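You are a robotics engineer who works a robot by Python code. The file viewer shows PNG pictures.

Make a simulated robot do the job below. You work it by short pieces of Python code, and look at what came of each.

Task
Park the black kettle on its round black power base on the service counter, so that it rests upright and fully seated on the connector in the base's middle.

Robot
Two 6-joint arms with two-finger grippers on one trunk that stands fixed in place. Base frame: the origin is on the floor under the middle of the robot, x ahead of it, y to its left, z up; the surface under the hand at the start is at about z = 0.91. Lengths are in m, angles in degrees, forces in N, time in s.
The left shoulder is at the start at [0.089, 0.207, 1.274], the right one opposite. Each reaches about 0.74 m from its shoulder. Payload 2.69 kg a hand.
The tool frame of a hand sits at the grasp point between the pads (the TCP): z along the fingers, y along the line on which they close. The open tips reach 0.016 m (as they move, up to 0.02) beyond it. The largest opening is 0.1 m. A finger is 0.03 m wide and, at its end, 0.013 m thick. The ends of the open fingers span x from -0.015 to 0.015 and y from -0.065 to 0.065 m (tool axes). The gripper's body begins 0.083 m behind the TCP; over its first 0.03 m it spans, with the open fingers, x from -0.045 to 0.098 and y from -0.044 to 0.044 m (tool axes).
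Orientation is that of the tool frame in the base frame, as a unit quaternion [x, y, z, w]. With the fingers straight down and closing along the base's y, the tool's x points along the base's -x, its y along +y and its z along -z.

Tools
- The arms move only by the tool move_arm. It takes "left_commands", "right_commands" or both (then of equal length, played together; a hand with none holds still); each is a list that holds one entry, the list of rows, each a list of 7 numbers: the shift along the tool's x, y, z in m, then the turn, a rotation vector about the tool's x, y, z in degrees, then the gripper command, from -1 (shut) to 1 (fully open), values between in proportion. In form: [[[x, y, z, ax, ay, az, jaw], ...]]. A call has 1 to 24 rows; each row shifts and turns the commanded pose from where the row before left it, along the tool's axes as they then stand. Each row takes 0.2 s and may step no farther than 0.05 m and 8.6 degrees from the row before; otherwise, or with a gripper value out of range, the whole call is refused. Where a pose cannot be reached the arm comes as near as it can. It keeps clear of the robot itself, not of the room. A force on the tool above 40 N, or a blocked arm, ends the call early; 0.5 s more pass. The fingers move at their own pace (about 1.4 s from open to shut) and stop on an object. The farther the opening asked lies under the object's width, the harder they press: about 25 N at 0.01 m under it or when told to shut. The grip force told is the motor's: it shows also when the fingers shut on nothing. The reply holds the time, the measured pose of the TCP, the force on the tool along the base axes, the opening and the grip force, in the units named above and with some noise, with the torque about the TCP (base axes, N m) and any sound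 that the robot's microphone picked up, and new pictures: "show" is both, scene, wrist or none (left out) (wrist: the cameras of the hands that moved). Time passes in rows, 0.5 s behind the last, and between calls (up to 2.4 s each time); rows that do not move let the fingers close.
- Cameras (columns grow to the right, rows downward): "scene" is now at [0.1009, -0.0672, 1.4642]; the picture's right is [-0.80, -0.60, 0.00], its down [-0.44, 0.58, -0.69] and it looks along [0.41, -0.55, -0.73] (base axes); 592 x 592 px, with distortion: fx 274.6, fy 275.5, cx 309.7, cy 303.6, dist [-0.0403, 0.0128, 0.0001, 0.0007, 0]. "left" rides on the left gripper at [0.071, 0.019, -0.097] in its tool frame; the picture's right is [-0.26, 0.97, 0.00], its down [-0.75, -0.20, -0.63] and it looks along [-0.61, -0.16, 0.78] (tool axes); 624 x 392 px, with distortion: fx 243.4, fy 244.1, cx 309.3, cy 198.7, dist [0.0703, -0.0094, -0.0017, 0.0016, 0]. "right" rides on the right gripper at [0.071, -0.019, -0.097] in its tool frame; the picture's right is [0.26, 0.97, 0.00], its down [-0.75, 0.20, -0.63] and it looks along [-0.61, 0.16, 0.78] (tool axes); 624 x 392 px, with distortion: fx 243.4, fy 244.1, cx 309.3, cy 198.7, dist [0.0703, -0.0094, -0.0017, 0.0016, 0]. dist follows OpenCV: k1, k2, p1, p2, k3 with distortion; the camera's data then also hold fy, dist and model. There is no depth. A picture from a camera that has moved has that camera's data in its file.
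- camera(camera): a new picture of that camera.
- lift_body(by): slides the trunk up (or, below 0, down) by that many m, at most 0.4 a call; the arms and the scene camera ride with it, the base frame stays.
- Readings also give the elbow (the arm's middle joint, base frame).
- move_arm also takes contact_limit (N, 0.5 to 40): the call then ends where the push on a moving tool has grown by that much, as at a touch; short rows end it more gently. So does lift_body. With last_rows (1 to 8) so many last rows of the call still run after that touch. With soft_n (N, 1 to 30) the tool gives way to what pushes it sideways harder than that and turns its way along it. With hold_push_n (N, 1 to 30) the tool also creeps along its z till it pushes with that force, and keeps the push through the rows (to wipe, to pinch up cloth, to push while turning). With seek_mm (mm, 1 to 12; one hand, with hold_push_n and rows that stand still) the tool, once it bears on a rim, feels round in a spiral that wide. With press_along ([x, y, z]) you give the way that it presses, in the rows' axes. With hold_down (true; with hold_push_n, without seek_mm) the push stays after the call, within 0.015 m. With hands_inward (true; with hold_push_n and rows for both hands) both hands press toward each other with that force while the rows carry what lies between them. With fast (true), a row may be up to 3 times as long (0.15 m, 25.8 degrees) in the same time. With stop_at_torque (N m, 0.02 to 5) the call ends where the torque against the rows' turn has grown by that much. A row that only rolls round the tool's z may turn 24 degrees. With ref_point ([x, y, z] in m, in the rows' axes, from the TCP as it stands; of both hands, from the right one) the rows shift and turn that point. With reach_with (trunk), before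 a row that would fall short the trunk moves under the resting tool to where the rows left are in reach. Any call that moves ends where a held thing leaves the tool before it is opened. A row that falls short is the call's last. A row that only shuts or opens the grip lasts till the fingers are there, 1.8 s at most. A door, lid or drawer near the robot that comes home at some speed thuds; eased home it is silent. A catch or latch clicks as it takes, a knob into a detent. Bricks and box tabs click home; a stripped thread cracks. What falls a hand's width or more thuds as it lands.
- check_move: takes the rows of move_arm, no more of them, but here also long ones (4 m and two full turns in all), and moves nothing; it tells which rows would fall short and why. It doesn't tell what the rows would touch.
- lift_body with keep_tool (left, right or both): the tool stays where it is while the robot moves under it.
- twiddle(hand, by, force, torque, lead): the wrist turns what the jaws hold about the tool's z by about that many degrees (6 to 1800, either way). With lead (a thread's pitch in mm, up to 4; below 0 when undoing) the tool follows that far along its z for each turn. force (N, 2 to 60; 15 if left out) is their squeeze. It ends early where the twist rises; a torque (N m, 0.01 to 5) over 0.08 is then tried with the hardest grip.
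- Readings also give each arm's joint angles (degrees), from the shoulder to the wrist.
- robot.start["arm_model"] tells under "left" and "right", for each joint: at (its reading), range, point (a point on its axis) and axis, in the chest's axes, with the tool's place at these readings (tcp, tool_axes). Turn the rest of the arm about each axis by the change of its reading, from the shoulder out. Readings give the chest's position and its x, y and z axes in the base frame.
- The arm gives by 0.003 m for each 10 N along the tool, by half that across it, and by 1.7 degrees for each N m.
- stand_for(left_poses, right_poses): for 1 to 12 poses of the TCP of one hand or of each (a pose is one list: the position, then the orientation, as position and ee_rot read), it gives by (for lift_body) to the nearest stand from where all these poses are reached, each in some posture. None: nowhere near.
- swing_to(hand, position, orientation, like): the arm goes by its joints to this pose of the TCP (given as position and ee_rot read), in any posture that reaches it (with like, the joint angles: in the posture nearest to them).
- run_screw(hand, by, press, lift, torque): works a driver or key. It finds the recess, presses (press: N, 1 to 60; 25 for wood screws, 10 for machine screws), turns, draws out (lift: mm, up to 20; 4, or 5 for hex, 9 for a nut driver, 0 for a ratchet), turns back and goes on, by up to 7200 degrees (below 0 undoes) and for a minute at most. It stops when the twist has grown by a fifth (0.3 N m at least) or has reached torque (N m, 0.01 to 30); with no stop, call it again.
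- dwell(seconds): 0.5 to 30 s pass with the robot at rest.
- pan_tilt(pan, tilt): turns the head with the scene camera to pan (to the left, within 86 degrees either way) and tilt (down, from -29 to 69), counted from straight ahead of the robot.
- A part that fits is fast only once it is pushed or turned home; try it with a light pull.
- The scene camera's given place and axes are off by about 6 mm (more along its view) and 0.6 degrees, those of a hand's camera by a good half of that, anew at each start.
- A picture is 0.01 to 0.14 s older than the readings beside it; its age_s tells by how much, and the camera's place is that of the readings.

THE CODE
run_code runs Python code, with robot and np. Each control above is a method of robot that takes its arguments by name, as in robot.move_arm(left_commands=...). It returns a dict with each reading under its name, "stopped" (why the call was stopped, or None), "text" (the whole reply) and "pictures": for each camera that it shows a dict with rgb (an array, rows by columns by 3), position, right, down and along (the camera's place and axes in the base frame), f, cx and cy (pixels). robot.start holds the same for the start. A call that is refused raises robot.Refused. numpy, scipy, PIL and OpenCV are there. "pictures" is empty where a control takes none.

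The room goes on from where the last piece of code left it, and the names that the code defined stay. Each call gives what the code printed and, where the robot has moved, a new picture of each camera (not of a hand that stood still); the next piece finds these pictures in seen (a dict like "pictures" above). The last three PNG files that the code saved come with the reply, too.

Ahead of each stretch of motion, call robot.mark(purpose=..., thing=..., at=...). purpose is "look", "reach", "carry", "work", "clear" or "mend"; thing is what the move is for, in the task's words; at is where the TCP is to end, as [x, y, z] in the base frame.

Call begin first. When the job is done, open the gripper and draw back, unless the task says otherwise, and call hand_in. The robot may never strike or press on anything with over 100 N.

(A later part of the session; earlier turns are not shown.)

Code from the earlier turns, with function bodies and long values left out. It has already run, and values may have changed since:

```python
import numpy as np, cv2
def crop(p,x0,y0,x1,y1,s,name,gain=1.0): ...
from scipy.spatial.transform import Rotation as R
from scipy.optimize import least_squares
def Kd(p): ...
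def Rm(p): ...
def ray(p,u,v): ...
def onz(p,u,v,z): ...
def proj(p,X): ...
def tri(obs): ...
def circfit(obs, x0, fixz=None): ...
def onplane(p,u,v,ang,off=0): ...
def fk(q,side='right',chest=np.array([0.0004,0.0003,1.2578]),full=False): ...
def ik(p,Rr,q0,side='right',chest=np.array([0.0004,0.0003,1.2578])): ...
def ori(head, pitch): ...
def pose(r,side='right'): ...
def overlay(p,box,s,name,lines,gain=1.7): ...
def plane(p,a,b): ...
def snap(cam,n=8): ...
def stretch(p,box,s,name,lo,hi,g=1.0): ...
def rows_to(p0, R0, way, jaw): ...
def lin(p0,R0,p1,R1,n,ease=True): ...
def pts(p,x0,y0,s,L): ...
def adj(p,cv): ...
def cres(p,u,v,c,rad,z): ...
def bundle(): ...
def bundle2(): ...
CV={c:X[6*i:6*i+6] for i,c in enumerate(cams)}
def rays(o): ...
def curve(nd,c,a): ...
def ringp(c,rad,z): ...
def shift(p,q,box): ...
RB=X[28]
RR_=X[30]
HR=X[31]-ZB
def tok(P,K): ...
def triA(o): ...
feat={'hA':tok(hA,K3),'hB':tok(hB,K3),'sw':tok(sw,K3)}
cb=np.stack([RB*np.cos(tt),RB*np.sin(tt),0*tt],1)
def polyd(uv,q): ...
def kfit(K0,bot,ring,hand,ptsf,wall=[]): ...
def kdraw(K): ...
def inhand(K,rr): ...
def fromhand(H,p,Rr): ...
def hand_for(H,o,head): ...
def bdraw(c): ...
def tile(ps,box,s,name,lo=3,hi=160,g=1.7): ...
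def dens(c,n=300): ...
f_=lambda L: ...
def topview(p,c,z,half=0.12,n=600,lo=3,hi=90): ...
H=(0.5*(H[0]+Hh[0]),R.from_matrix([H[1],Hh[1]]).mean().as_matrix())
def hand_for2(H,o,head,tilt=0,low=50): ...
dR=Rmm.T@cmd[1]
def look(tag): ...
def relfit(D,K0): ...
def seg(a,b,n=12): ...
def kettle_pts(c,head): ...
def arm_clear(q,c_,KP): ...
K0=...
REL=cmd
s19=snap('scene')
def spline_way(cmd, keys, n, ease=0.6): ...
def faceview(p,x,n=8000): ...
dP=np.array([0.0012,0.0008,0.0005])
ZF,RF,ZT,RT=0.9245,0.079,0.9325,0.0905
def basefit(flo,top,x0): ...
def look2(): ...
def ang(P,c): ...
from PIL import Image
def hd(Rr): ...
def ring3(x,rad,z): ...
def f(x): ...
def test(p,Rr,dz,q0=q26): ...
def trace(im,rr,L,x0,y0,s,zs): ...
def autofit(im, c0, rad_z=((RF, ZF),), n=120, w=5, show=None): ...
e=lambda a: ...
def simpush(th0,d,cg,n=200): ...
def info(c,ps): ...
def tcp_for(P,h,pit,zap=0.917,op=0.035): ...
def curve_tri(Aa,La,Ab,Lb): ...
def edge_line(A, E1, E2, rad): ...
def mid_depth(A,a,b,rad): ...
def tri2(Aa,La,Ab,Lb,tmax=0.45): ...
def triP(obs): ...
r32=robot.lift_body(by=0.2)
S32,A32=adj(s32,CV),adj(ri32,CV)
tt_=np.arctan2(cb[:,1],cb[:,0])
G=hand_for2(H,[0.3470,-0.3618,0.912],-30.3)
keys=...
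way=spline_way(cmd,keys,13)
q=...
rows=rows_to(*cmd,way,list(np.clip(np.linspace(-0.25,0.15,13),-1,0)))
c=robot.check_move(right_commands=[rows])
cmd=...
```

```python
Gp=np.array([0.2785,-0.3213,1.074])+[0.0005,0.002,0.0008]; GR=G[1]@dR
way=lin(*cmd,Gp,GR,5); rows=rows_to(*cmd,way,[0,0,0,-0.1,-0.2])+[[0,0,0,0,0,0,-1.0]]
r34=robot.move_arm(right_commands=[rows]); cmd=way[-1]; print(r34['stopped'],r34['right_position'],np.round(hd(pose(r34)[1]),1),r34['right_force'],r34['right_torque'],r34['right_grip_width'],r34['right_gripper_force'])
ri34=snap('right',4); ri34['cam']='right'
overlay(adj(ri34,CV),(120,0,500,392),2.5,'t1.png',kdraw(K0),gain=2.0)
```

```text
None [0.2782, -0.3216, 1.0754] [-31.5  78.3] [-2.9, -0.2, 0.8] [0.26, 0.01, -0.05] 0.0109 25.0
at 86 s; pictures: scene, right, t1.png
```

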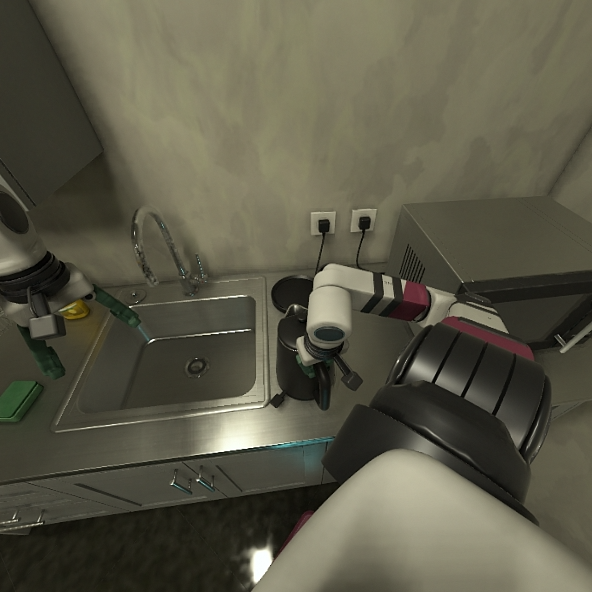

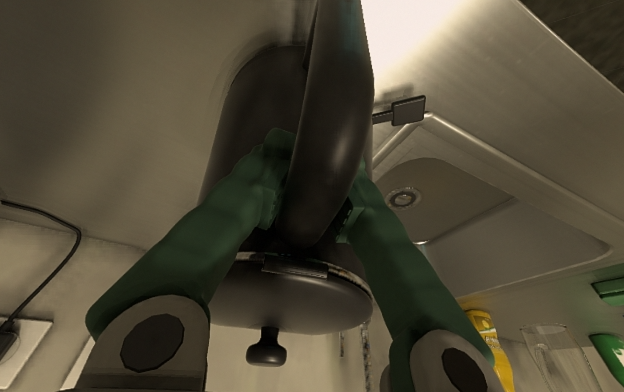

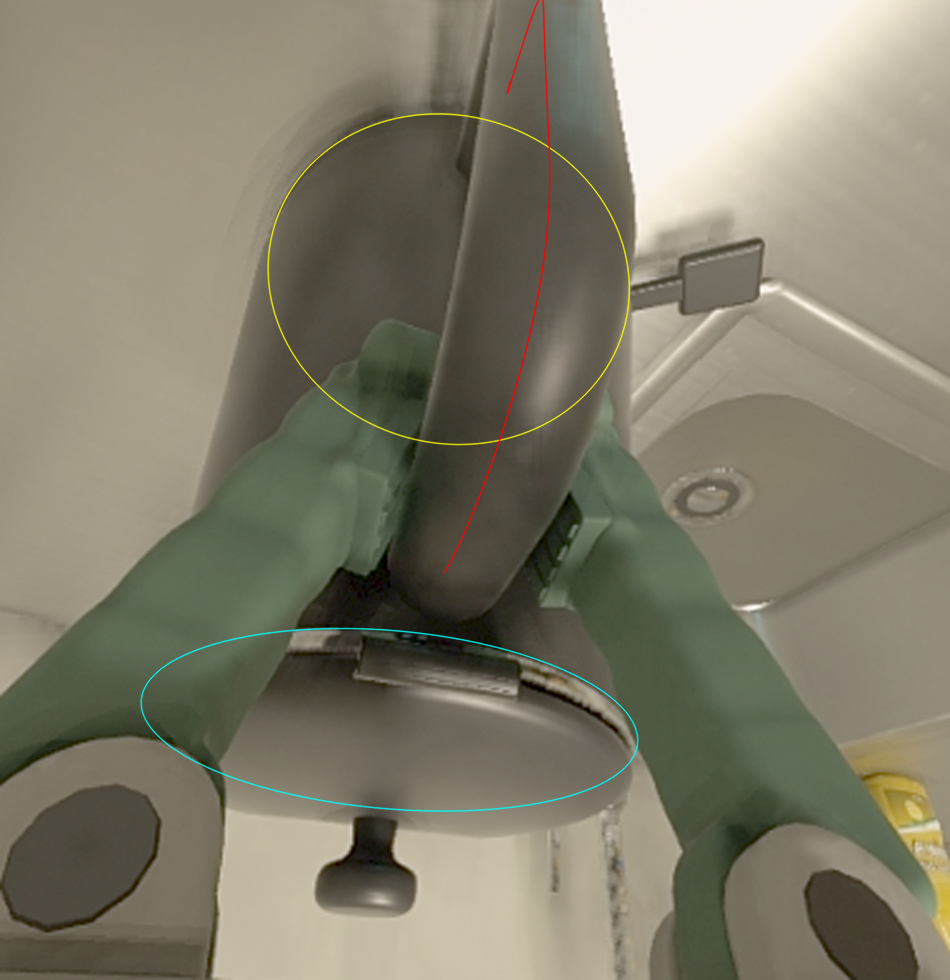

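```python
dP=np.array([0.0008,0.0012,0.0005])
def Kc(o,head,tilt=0,low=50):
    P,Rr=hand_for2(H,o,head,tilt,low); return (P+dP,Rr@dR)
cb0=np.array([0.5483,-0.579]); off=cb0+0.032*e(30)
keys=[Kc([0.352,-0.365,0.945],-31),Kc([0.40,-0.392,0.972],-34),Kc([0.505,-0.475,0.975],-41),Kc([*off,0.966],-45)]
way=spline_way(cmd,keys,18,0.8)
q=np.array(r34['right_joint angles'])
for P,Rr in way[::3]+way[-1:]:
    q,er,m,j,cl=test(P,Rr,0.12,q); print(P.round(3),'e%.2f m%.0f j%d'%(er,m,j+1))
rows=rows_to(*cmd,way,-1.0); c=robot.check_move(right_commands=[rows]); print(c['text'])
if c['text'].startswith('every row'):
    robot.mark(purpose='carry',thing='black kettle',at=[float(v) for v in Kc([*cb0,0.9245],-45)[0]])
    r35=robot.move_arm(right_commands=[rows]); cmd=way[-1]; print(r35['stopped'],r35['right_position'],np.round(hd(pose(r35)[1]),1),r35['right_force'],r35['right_torque'],r35['right_grip_width'])
    ri35,s35,l35=look('35'); K35=fromhand(H,*pose(r35)); print(K35[0])
    overlay(adj(ri35,CV),(150,0,470,392),2.5,'t1.png',kdraw(K35)+[(ringp(cb0,RT,ZT),(0,255,0))],gain=2.0)
    overlay(adj(s35,CV),(250,230,350,330),9,'t2.png',kdraw(K35)+[(ringp(cb0,RT,ZT),(0,255,0))],gain=2.0)
    overlay(adj(l35,CV),(0,70,130,230),6,'t3.png',kdraw(K35)+[(ringp(cb0,RT,ZT),(0,255,0))],gain=2.0)
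```

```text
[ 0.279 -0.32   1.082] e0.00 m10 j4
[ 0.295 -0.328  1.119] e0.00 m12 j4
[ 0.356 -0.358  1.136] e0.00 m9 j6
[ 0.421 -0.401  1.137] e0.00 m9 j6
[ 0.475 -0.45   1.136] e0.00 m13 j6
[ 0.511 -0.492  1.131] e0.00 m19 j6
[ 0.521 -0.506  1.129] e0.00 m15 j7
every row is in reach
None [0.521, -0.5076, 1.127] [-45.7  78.9] [0.1, -1.3, -7.5] [0.31, 0.31, 0.0] 0.0109
[ 0.5745 -0.5624  0.964 ]
at 90 s; pictures: scene, right, t1.png, t2.png, t3.png
```

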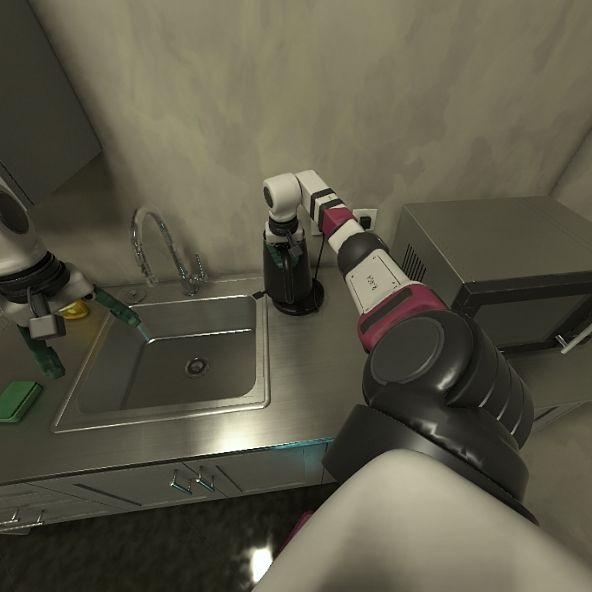

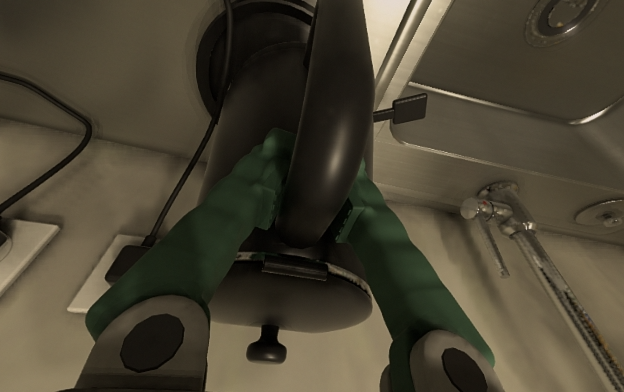

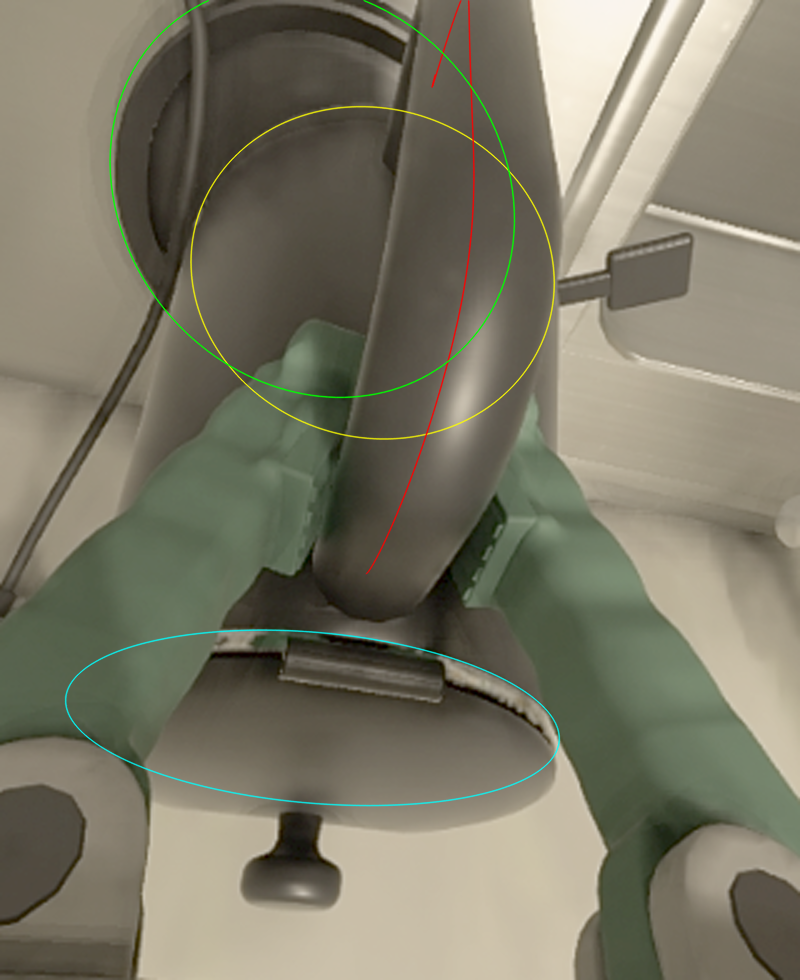

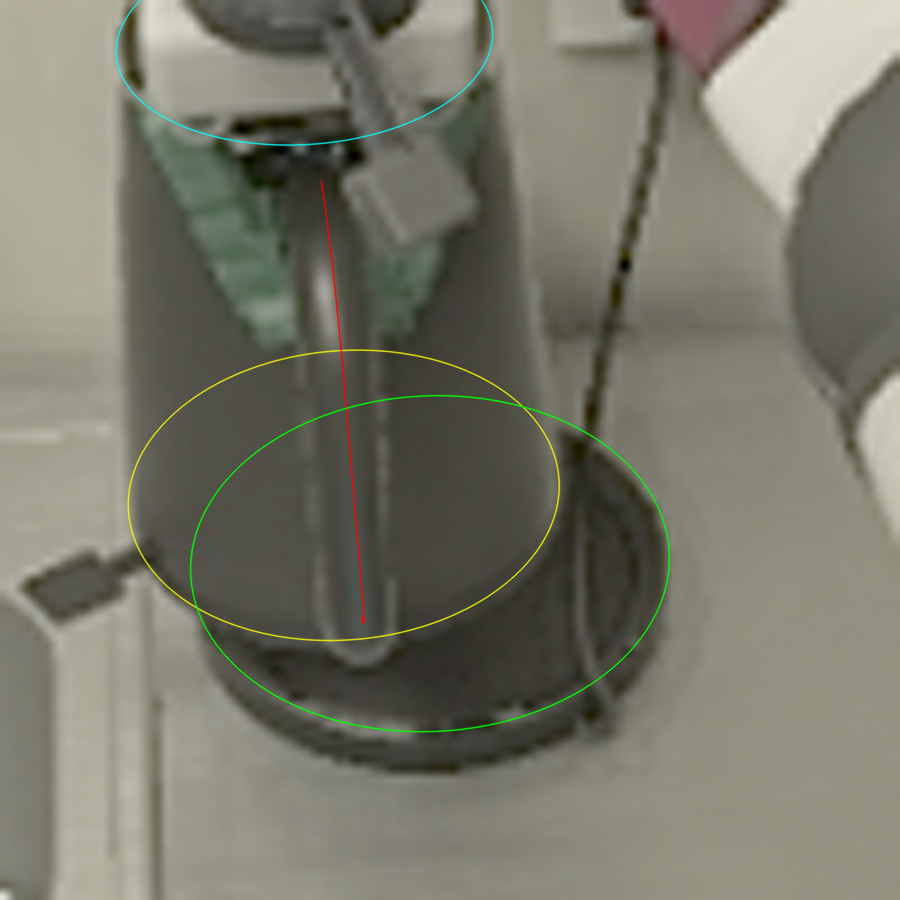

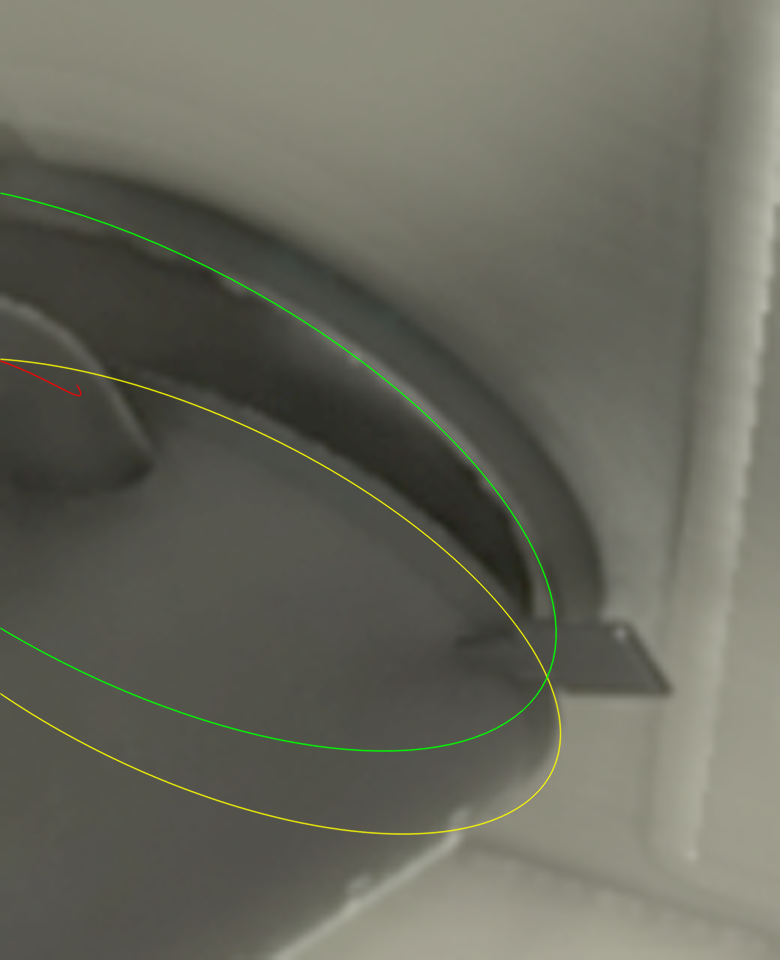

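```python
K34=(np.array([0.3472,-0.3618,0.912]),R.from_euler('z',-30.4+180,degrees=True).as_matrix())
p34,R34=pose(r34); H34=(R34.T@(K34[0]-p34),R34.T@K34[1])
# small slip about the pinch, from the lever and the knob in the hand picture
def cam_uv(Hh,loc): 
    K_=fromhand(Hh,p34,R34); return proj(adj(ri34,CV),K_[0]+K_[1]@loc)[0]
def shift_at(a,b,u,v,w=14):
    g=lambda p:np.log(p['rgbf'].mean(2)+5).astype(np.float32)
    T_=g(a)[v-w:v+w+1,u-w:u+w+1]; S_=g(b)[v-w-6:v+w+7,u-w-6:u+w+7]
    T_=cv2.resize(T_,None,fx=4,fy=4,interpolation=cv2.INTER_CUBIC); S_=cv2.resize(S_,None,fx=4,fy=4,interpolation=cv2.INTER_CUBIC)
    m=cv2.matchTemplate(S_,T_,cv2.TM_CCOEFF_NORMED); j,i=np.unravel_index(m.argmax(),m.shape); return np.array([i,j])/4-6,m.max()
locs={'sw':(feat['sw'],(409,110)),'knob':(np.array([0,0,0.222]),(266,350)),'hA':(feat['hA'],(266,262)),'hB':(feat['hB'],(324,272))}
obs={k:shift_at(ri34,ri35,*uv,w=(20 if k in('sw','knob') else 9)) for k,(l,uv) in locs.items()}; print(obs)
def mkH(x): 
    Rx=R.from_rotvec(x[:3]).as_matrix(); return (Rx@H34[0]+x[3:],Rx@H34[1])
sol=least_squares(lambda x:np.r_[np.concatenate([cam_uv(mkH(x),l)-cam_uv(H34,l)-obs[k][0] for k,(l,uv) in locs.items()]),x[3:]/0.002,x[:3]/0.03],np.zeros(6),x_scale=[.01]*3+[.001]*3)
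print(np.degrees(sol.x[:3]),sol.x[3:],sol.fun.round(1)); H_old=H; H=mkH(sol.x)
K35=fromhand(H,*pose(r35)); print(K35[0],K35[1][:,2])
pm,Rmm=pose(r35); dP=cmd[0]-pm; dR=Rmm.T@cmd[1]; print(dP,np.degrees(R.from_matrix(dR).as_rotvec()))
W1=Kc([*off,0.9340],-45,4,200); Kt=fromhand(H,W1[0]-dP,W1[1]@dR.T); low=cb@Kt[1].T+Kt[0]; print(low[low[:,2].argmin()],W1[0],hd(W1[1]))
q,er,m,j,cl=test(*W1,0.12,np.array(r35['right_joint angles'])); print(q.round(0),er,m)
```

```text
{'sw': (array([ 1.5 , -2.25]), np.float32(0.81371903)), 'knob': (array([ 0., -2.]), np.float32(0.9886869)), 'hA': (array([0., 0.]), np.float32(0.72036546)), 'hB': (array([-1.25, -0.5 ]), np.float32(0.6843838))}
[-0.1523  0.7186 -0.2359] [-0.0001 -0.0002  0.0001] [-0.1  0.1  0.2 -0.1 -0.5 -0.2  0.4  0.3 -0.1 -0.1  0.  -0.1  0.4 -0.1]
[ 0.5754 -0.5608  0.9617] [ 0.0172 -0.0161  0.9997]
[0.0004 0.0017 0.0015] [-0.2248 -0.9846  0.4207]
[ 0.5014 -0.5903  0.9284] [ 0.5093 -0.5086  1.0962] (np.float64(-46.66489316273429), np.float64(74.54007139648728))
[  34.   56.    0.   54. -136.   85. -153.] 1.749493663732043e-14 19.290023711049855
at 90 s; pictures: none, as the robot has not moved
```

```python
way=lin(*cmd,*W1,6); rows=rows_to(*cmd,way,-1.0)
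r36=robot.move_arm(right_commands=[rows],contact_limit=3.5); cmd=way[-1] if r36['stopped'] is None else (pose(r36)[0]+dP,pose(r36)[1]@dR)
def rep(r_,tag):
    K_=fromhand(H,*pose(r_)); low=cb@K_[1].T+K_[0]
    print(r_['stopped'],r_['right_position'],np.round(hd(pose(r_)[1]),1),r_['right_force'],r_['right_torque'],r_['right_grip_width']); print('kettle',K_[0].round(4),'axis',K_[1][:,2].round(3),'low',low[low[:,2].argmin()].round(4))
    a,b,c_=snap('right'),snap('scene'),snap('left'); a['cam'],b['cam'],c_['cam']='right','scene','left'
    stretch(a,(175,0,395,170),5,'a.png',3,90,1.7); stretch(b,(255,255,340,325),12,'b.png',3,110,1.7); stretch(c_,(0,80,130,220),6,'c.png',3,90,1.7)
    return K_,a,b,c_
K36,ri36,s36,l36=rep(r36,'36')
```

```text
None [0.5091, -0.5092, 1.0961] [-46.5  74.8] [-0.1, 0.6, -9.2] [0.32, 0.37, 0.05] 0.0109
kettle [ 0.5778 -0.5632  0.9365] axis [-0.076 -0.017  0.997] low [ 0.5003 -0.5806  0.9302]
at 93 s; pictures: scene, right, a.png, b.png, c.png
```

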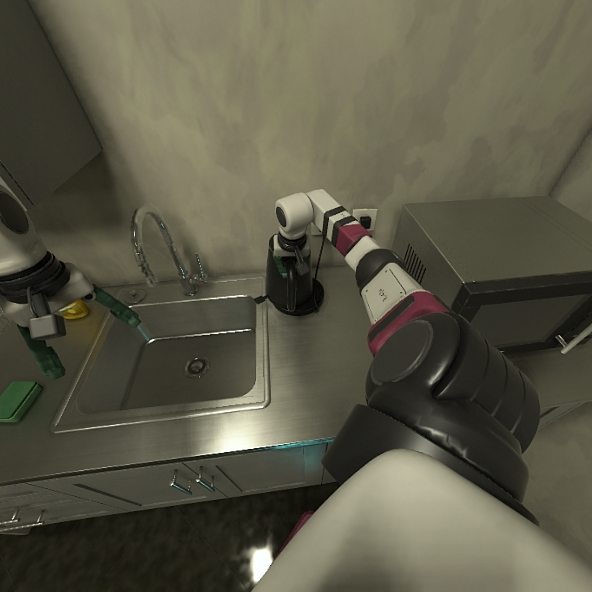

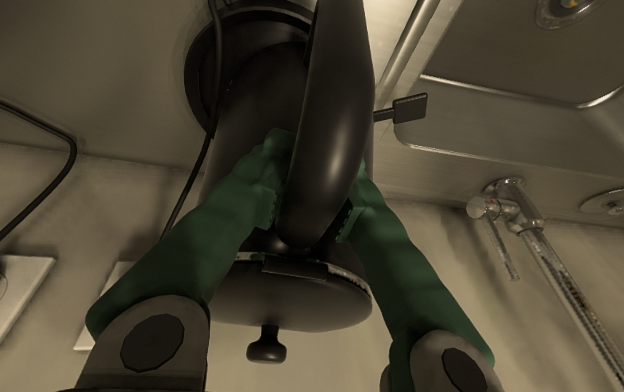

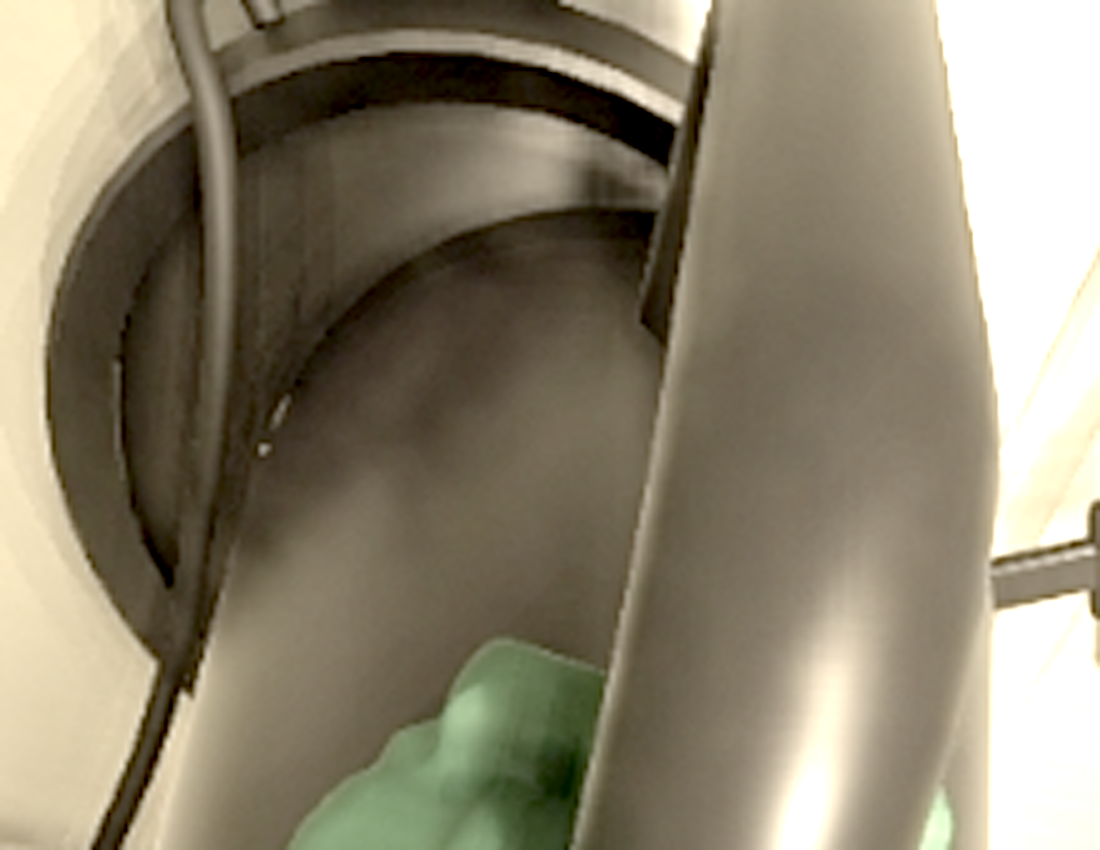

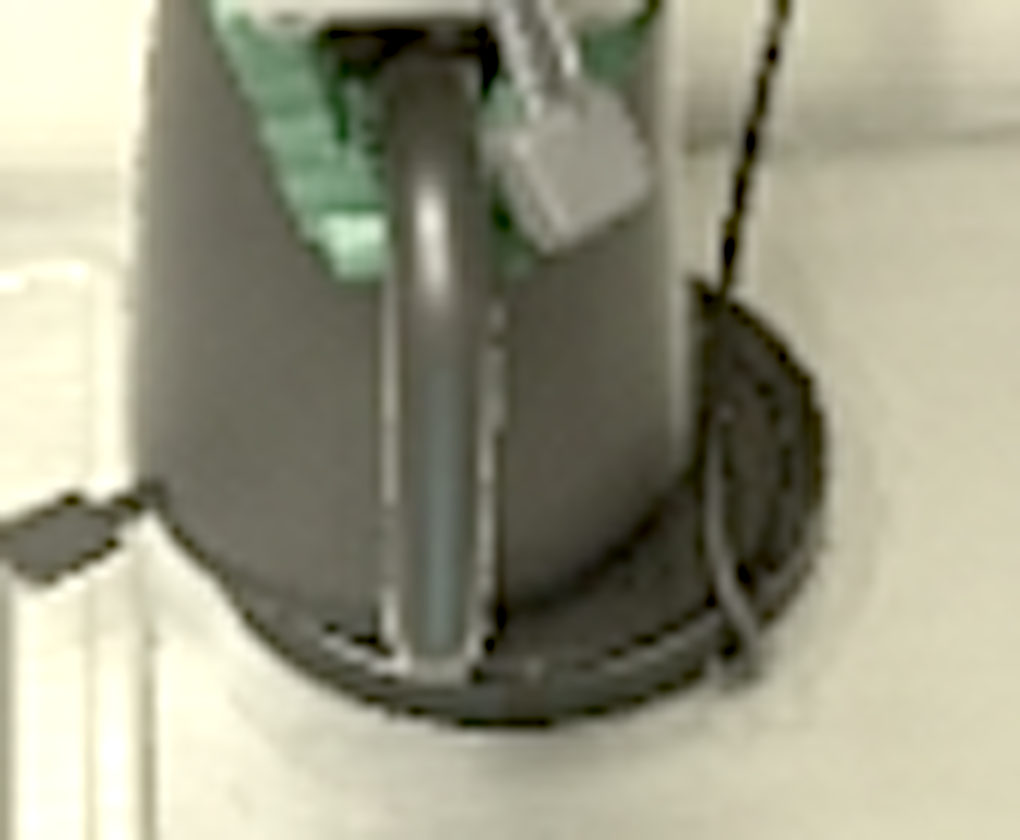

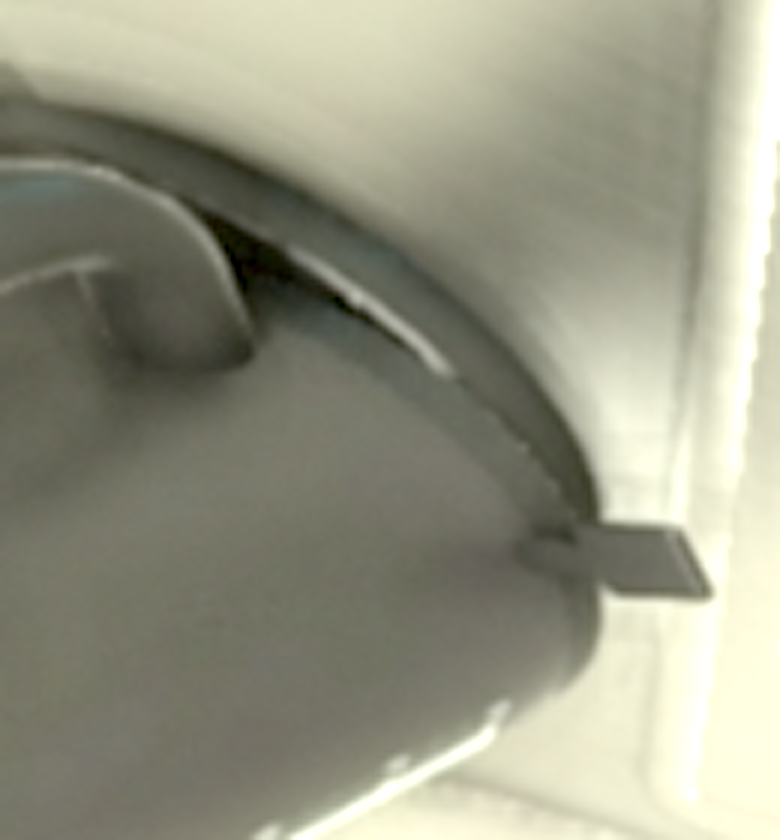

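```python
def kxy(K_,ok):
    ok=[(adj(p,CV),u,v) for p,u,v in ok]
    def g(c): 
        uv=proj(ok[0][0],cb@K_[1].T+np.r_[c,K_[0][2]]); return [polyd(uv,np.array([u,v])) for p,u,v in ok]
    s_=least_squares(g,K_[0][:2],x_scale=.01); return s_.x,s_.fun.round(1)
KE=[(300,368),(340,317),(400,267),(470,231),(540,213),(600,207),(650,211)]
print(kxy(K36,pts(ri36,175,0,5,KE)),K36[0])
b36=basefit(pts(ri36,175,0,5,[(122,340),(120,420),(133,515),(160,565),(148,255)]),pts(ri36,175,0,5,[(47,380),(60,490),(100,588),(72,245),(330,38),(450,28),(560,48),(640,85)]),cb0)
print(autofit(ri36,cb0))
print(kxy(K36,pts(s36,255,255,12,[(180,520),(250,580),(320,608),(530,608),(600,565),(660,505)])))
basefit([],pts(s36,255,255,12,[(828,450),(812,380),(770,320),(590,668),(650,643)]),cb0)
overlay(adj(ri36,CV),(175,0,395,170),5,'t1.png',kdraw(K36)[:1]+[(ringp(b36,RT,ZT),(0,255,0)),(ringp(b36,RF,ZF),(255,0,255))],gain=2.4)
```

```text
(array([ 0.5753, -0.564 ]), array([-0.3,  0.1,  0.2,  0.1,  0.1, -0.2, -0. ])) [ 0.5778 -0.5632  0.9365]
[ 0.5501 -0.5797] [ 0.0257 -0.0006] 0.0257 [-0.4  0.3 -0.9  0.1 -1.4  1.   0.5  0.2  0.4 -0.1 -0.3 -0.1  1.1]
(array([ 0.5508, -0.5795]), np.float32(33.967155))
(array([ 0.5763, -0.5684]), array([ 0.4, -0. , -0.1, -0.6,  0.2,  0.4]))
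[ 0.5498 -0.5779] [0.0255 0.0012] 0.0255 [-0.2  0.   0.1 -0.2  0.4]
at 93 s; pictures: t1.png
```

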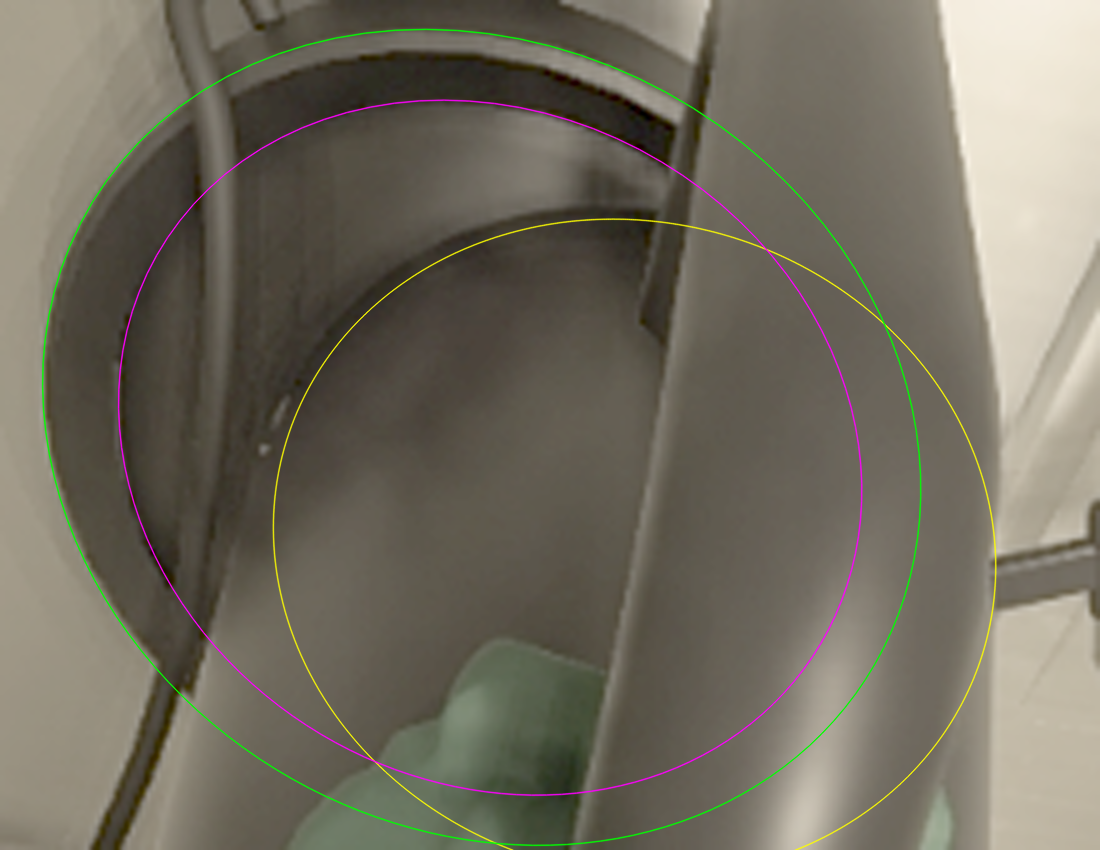

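```python
pm,Rmm=pose(r36); dP=0.5*(dP+cmd[0]-pm); dR=R.from_matrix([dR,Rmm.T@cmd[1]]).mean().as_matrix(); print(dP,np.degrees(R.from_matrix(dR).as_rotvec()))
tgt=np.array([0.5523,-0.5772]); st=K36[0][:2]
keys=[Kc([*(st+0.3*(tgt-st)),0.9342],-45,4.1,200),Kc([*(st+0.65*(tgt-st)),0.9330],-45,3.7,200),Kc([*tgt,0.9310],-45,2.2,200)]
way=spline_way(cmd,keys,8); rows=rows_to(*cmd,way,-1.0)
r37=robot.move_arm(right_commands=[rows],contact_limit=4.5); cmd=way[-1] if r37['stopped'] is None else (pose(r37)[0]+dP,pose(r37)[1]@dR)
K37,ri37,s37,l37=rep(r37,'37'); print(autofit(ri37,cb0))
```

```text
[0.0003 0.0012 0.0008] [-0.1601 -0.6374  0.3035]
None [0.4905, -0.5241, 1.0934] [-46.5  76. ] [0.8, 0.2, -8.6] [0.41, 0.28, 0.06] 0.0109
kettle [ 0.5543 -0.5795  0.9322] axis [-0.046 -0.008  0.999] low [ 0.476  -0.5937  0.9285]
(array([ 0.5438, -0.583 ]), np.float32(20.31491))
at 95 s; pictures: scene, right, a.png, b.png, c.png
```

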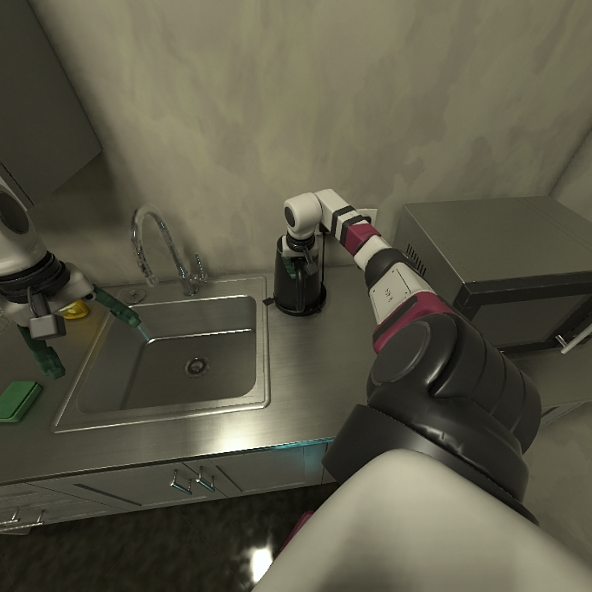

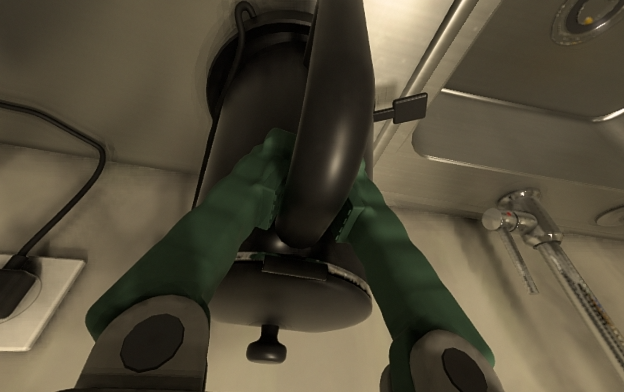

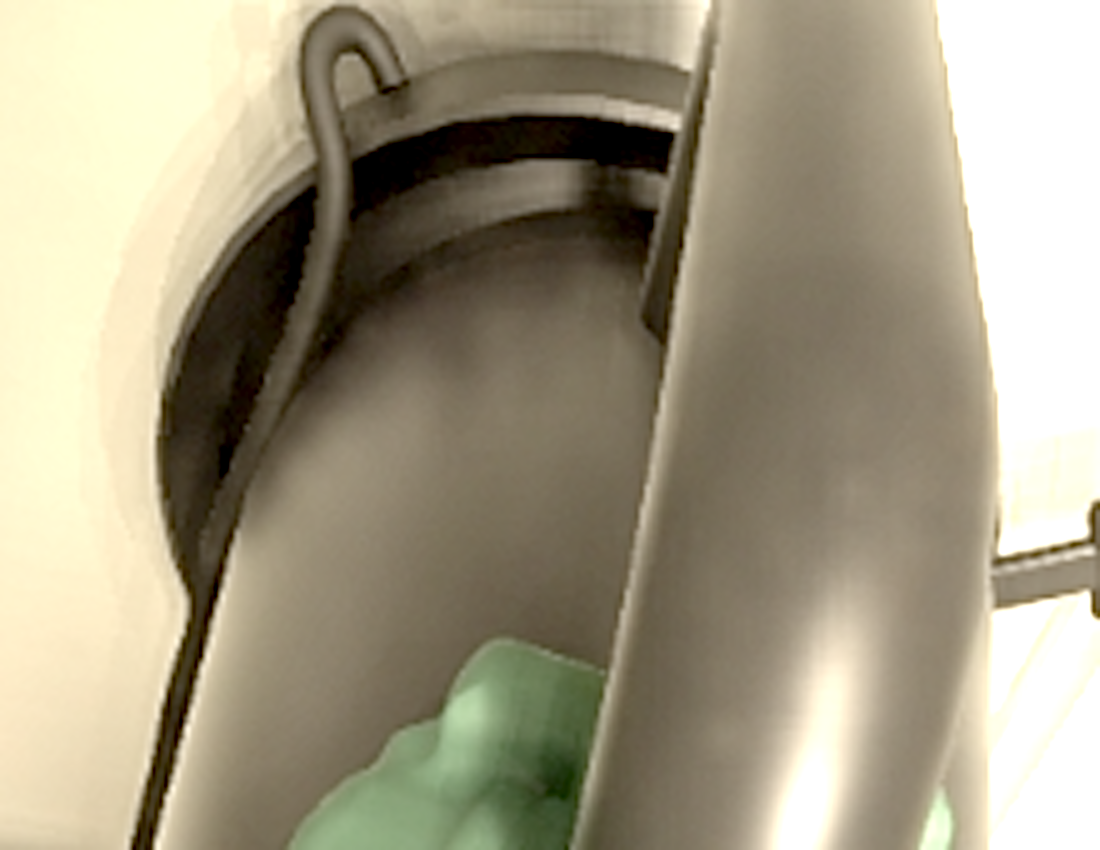

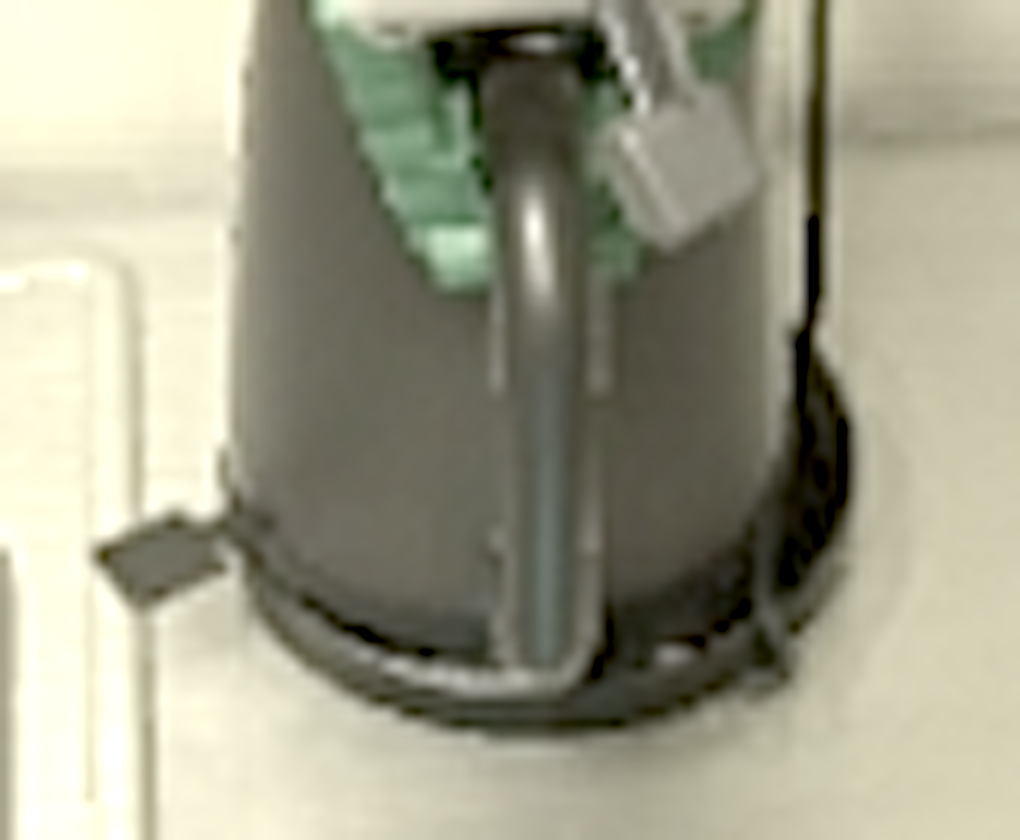

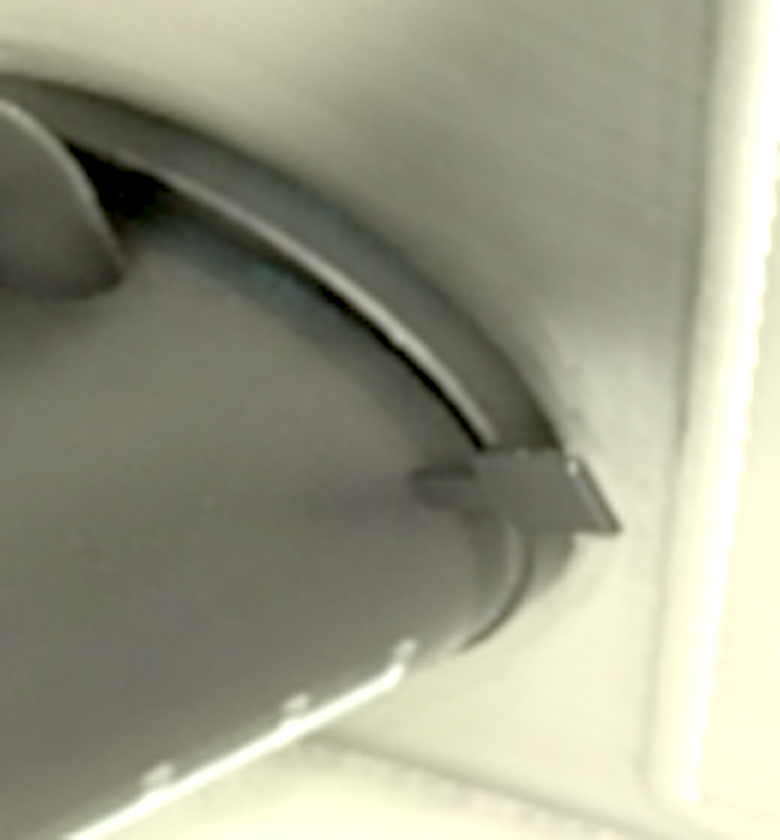

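```python
k37=kxy(K37,pts(ri37,175,0,5,KE)); print('kettle right',k37,K37[0])
b37=basefit(pts(ri37,175,0,5,[(400,196),(470,170),(540,160),(600,163),(660,174)]),pts(ri37,175,0,5,[(158,430),(166,520),(186,590),(170,355),(215,270),(400,118),(480,98),(560,92),(640,101)]),cb0)
print('need right',b37-k37[0])
ks=kxy(K37,pts(s37,255,255,12,[(290,555),(350,605),(420,630),(620,625),(690,590),(745,535)])); bs=basefit([],pts(s37,255,255,12,[(852,460),(845,400),(820,345),(222,460),(330,650),(400,680),(480,696),(690,660)]),cb0); print('scene',ks,bs-ks[0])
kl=kxy(K37,pts(l37,0,80,6,[(175,215),(250,262),(320,308),(380,358),(430,412)])); bl=basefit([],pts(l37,0,80,6,[(130,158),(220,200),(300,252),(380,318),(450,385),(485,428),(528,560),(510,605),(480,640)]),cb0); print('left',kl,bl-kl[0])
ov=lambda b,k:[(cb@K37[1].T+np.r_[k,K37[0][2]],(255,255,0)),(ringp(b,RT,ZT),(0,255,0)),(ringp(b,RF,ZF),(255,0,255))]
overlay(adj(ri37,CV),(175,0,395,170),5,'t1.png',ov(b37,k37[0]),gain=2.4)
overlay(adj(s37,CV),(255,255,340,325),12,'t2.png',ov(bs,ks[0]),gain=2.4)
overlay(adj(l37,CV),(0,80,130,220),6,'t3.png',ov(bl,kl[0]),gain=2.4)
```

```text
kettle right (array([ 0.5526, -0.5796]), array([-0.3,  0.1,  0.2,  0.1,  0.1, -0.2, -0. ])) [ 0.5543 -0.5795  0.9322]
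[ 0.5439 -0.5824] [ 0.0195 -0.0033] 0.0198 [-0.  -0.1  0.1  0.4  0.6 -0.2  0.4  0.4 -0.5  0.6 -0.4 -0.2 -0.2 -0. ]
need right [-0.0087 -0.0028]
[ 0.5386 -0.5773] [0.0142 0.0018] 0.0144 [ 0.5 -0.  -0.6  0.4 -0.2 -0.2 -0.2  0.4]
scene (array([ 0.5527, -0.5812]), array([ 0.5, -0.2, -0.2, -0.3, -0. ,  0.5])) [-0.0141  0.0039]
[ 0.5391 -0.5803] [ 0.0147 -0.0012] 0.0148 [ 0.4 -0.2 -0.   0.4 -0.1 -0.5 -0.2  0.5 -0. ]
left (array([ 0.5453, -0.5809]), array([-0.4,  0.4,  0.1, -0.1, -0.1])) [-0.0062  0.0006]
at 95 s; pictures: t1.png, t2.png, t3.png
```

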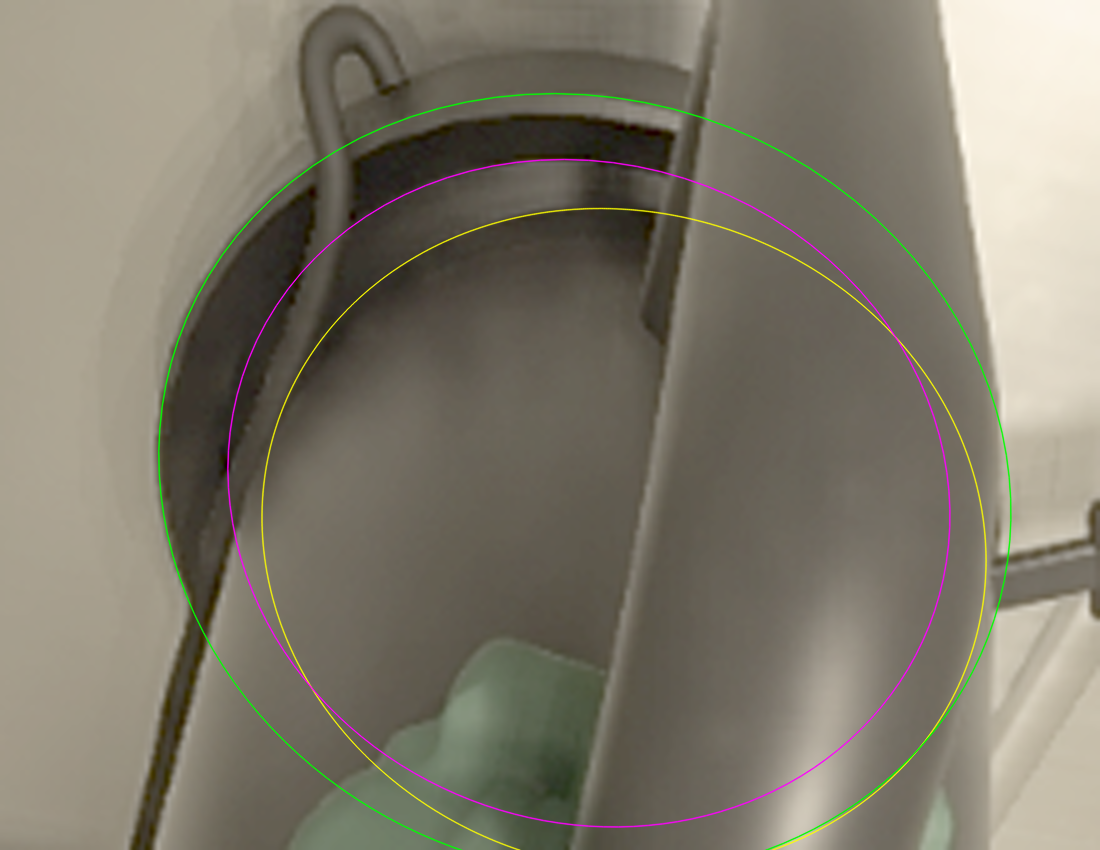

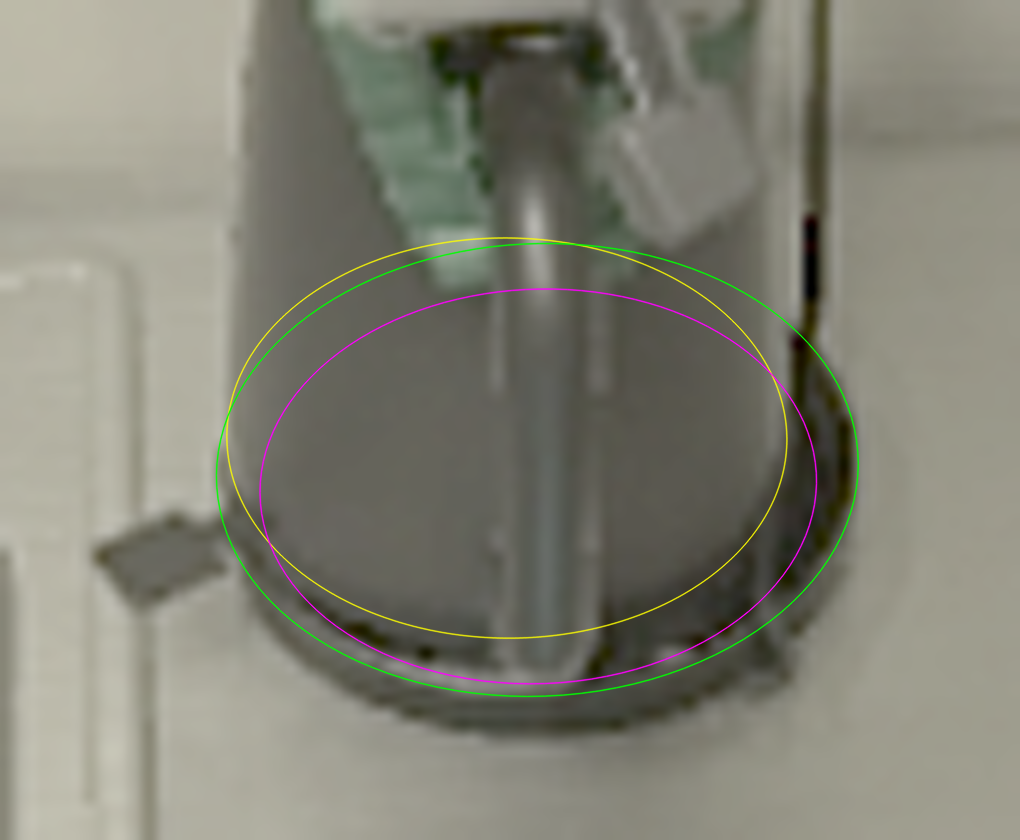

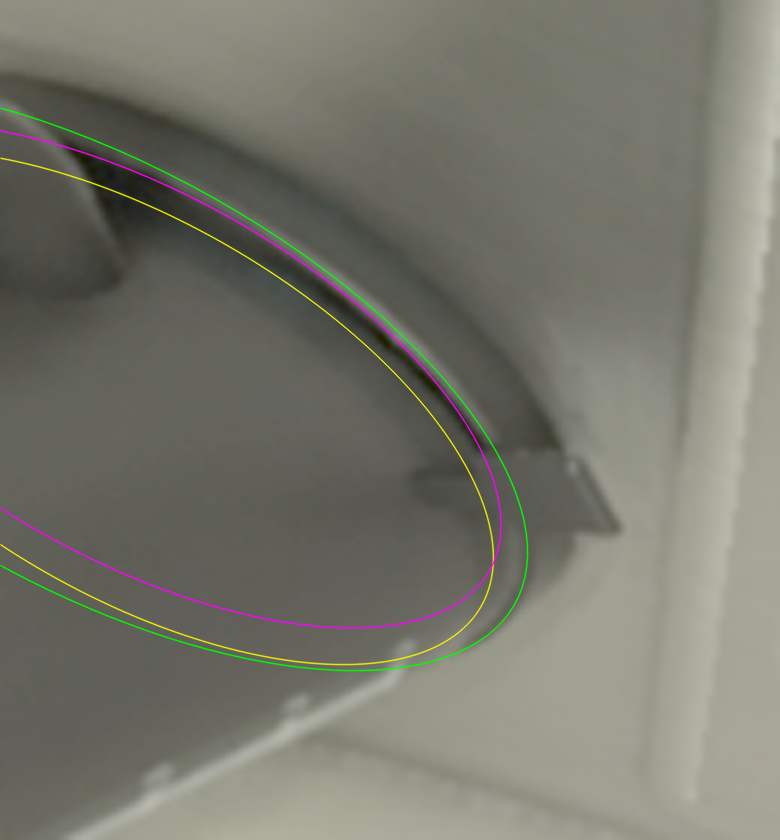

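```python
pm,Rmm=pose(r37); dP=0.5*(dP+cmd[0]-pm); dR=R.from_matrix([dR,Rmm.T@cmd[1]]).mean().as_matrix(); print(dP,np.degrees(R.from_matrix(dR).as_rotvec()))
t2=K37[0][:2]+0.004*e(130)
keys=[Kc([*(0.5*(t2+K37[0][:2])),0.9305],-44,2.2,150),Kc([*t2,0.9275],-43.5,2.0,132),Kc([*t2,0.9235],-43.5,2.0,132)]
way=spline_way(cmd,keys,8,0.0); rows=rows_to(*cmd,way,-1.0)
r38=robot.move_arm(right_commands=[rows],contact_limit=5); print(r38['text'][:900])
K38,ri38,s38,l38=rep(r38,'38'); print(autofit(ri38,b37))
```

```text
[-0.      0.0018  0.0006] [-0.0738 -0.3445  0.186 ]
time_s: 97.1
left_position: [0.5239, -0.061, 1.2439]
left_ee_rot: [0.0, 1.0, 0.001, -0.001]
left_force: [0.7, 0.2, 0.7]
left_torque: [0.01, -0.01, -0.01]
left_grip_width: 0.0998
left_gripper_force: 0.1
left_joint angles: [86.4, -5.7, 0.0, 36.2, -164.0, 115.1, -149.3]
left_elbow: [0.356, 0.0968, 1.3713]
right_position: [0.4896, -0.518, 1.0908]
right_ee_rot: [0.382, 0.915, -0.055, 0.119]
right_force: [0.4, -1.8, -8.5]
right_torque: [0.25, 0.31, -0.05]
right_grip_width: 0.0109
right_gripper_force: 25.3
right_joint angles: [30.6, 57.6, 0.0, 59.3, -137.0, 88.1, -152.2]
right_elbow: [0.2173, -0.4398, 1.2723]
right joints allow a turn about the tool's z of: [320.0, -10.0]
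trunk travel left (down, up): [-0.937, 0.003]
chest position: [0.0017, -0.0016, 1.3792]
chest axes: [[1.0, -0.0002, -0.0016], [0.0002, 1.0, 0.0018], [0.0016, -0.0018, 1.0]]
head pan, tilt: [-52.9, 46.7]
stopped in row 7 (right
stopped in row 7 (right hand): the force on the tool changed by as much as was asked; the commanded pose now lies on the row's line, as far along as the tool got [0.4896, -0.518, 1.0908] [-45.4  74.9] [0.4, -1.8, -8.5] [0.25, 0.31, -0.05] 0.0109
kettle [ 0.5517 -0.5794  0.9311] axis [-0.028  0.036  0.999] low [ 0.5029 -0.5166  0.9275]
(array([ 0.5364, -0.5799]), np.float32(22.362417))
at 97 s; pictures: scene, right, a.png, b.png, c.png
```

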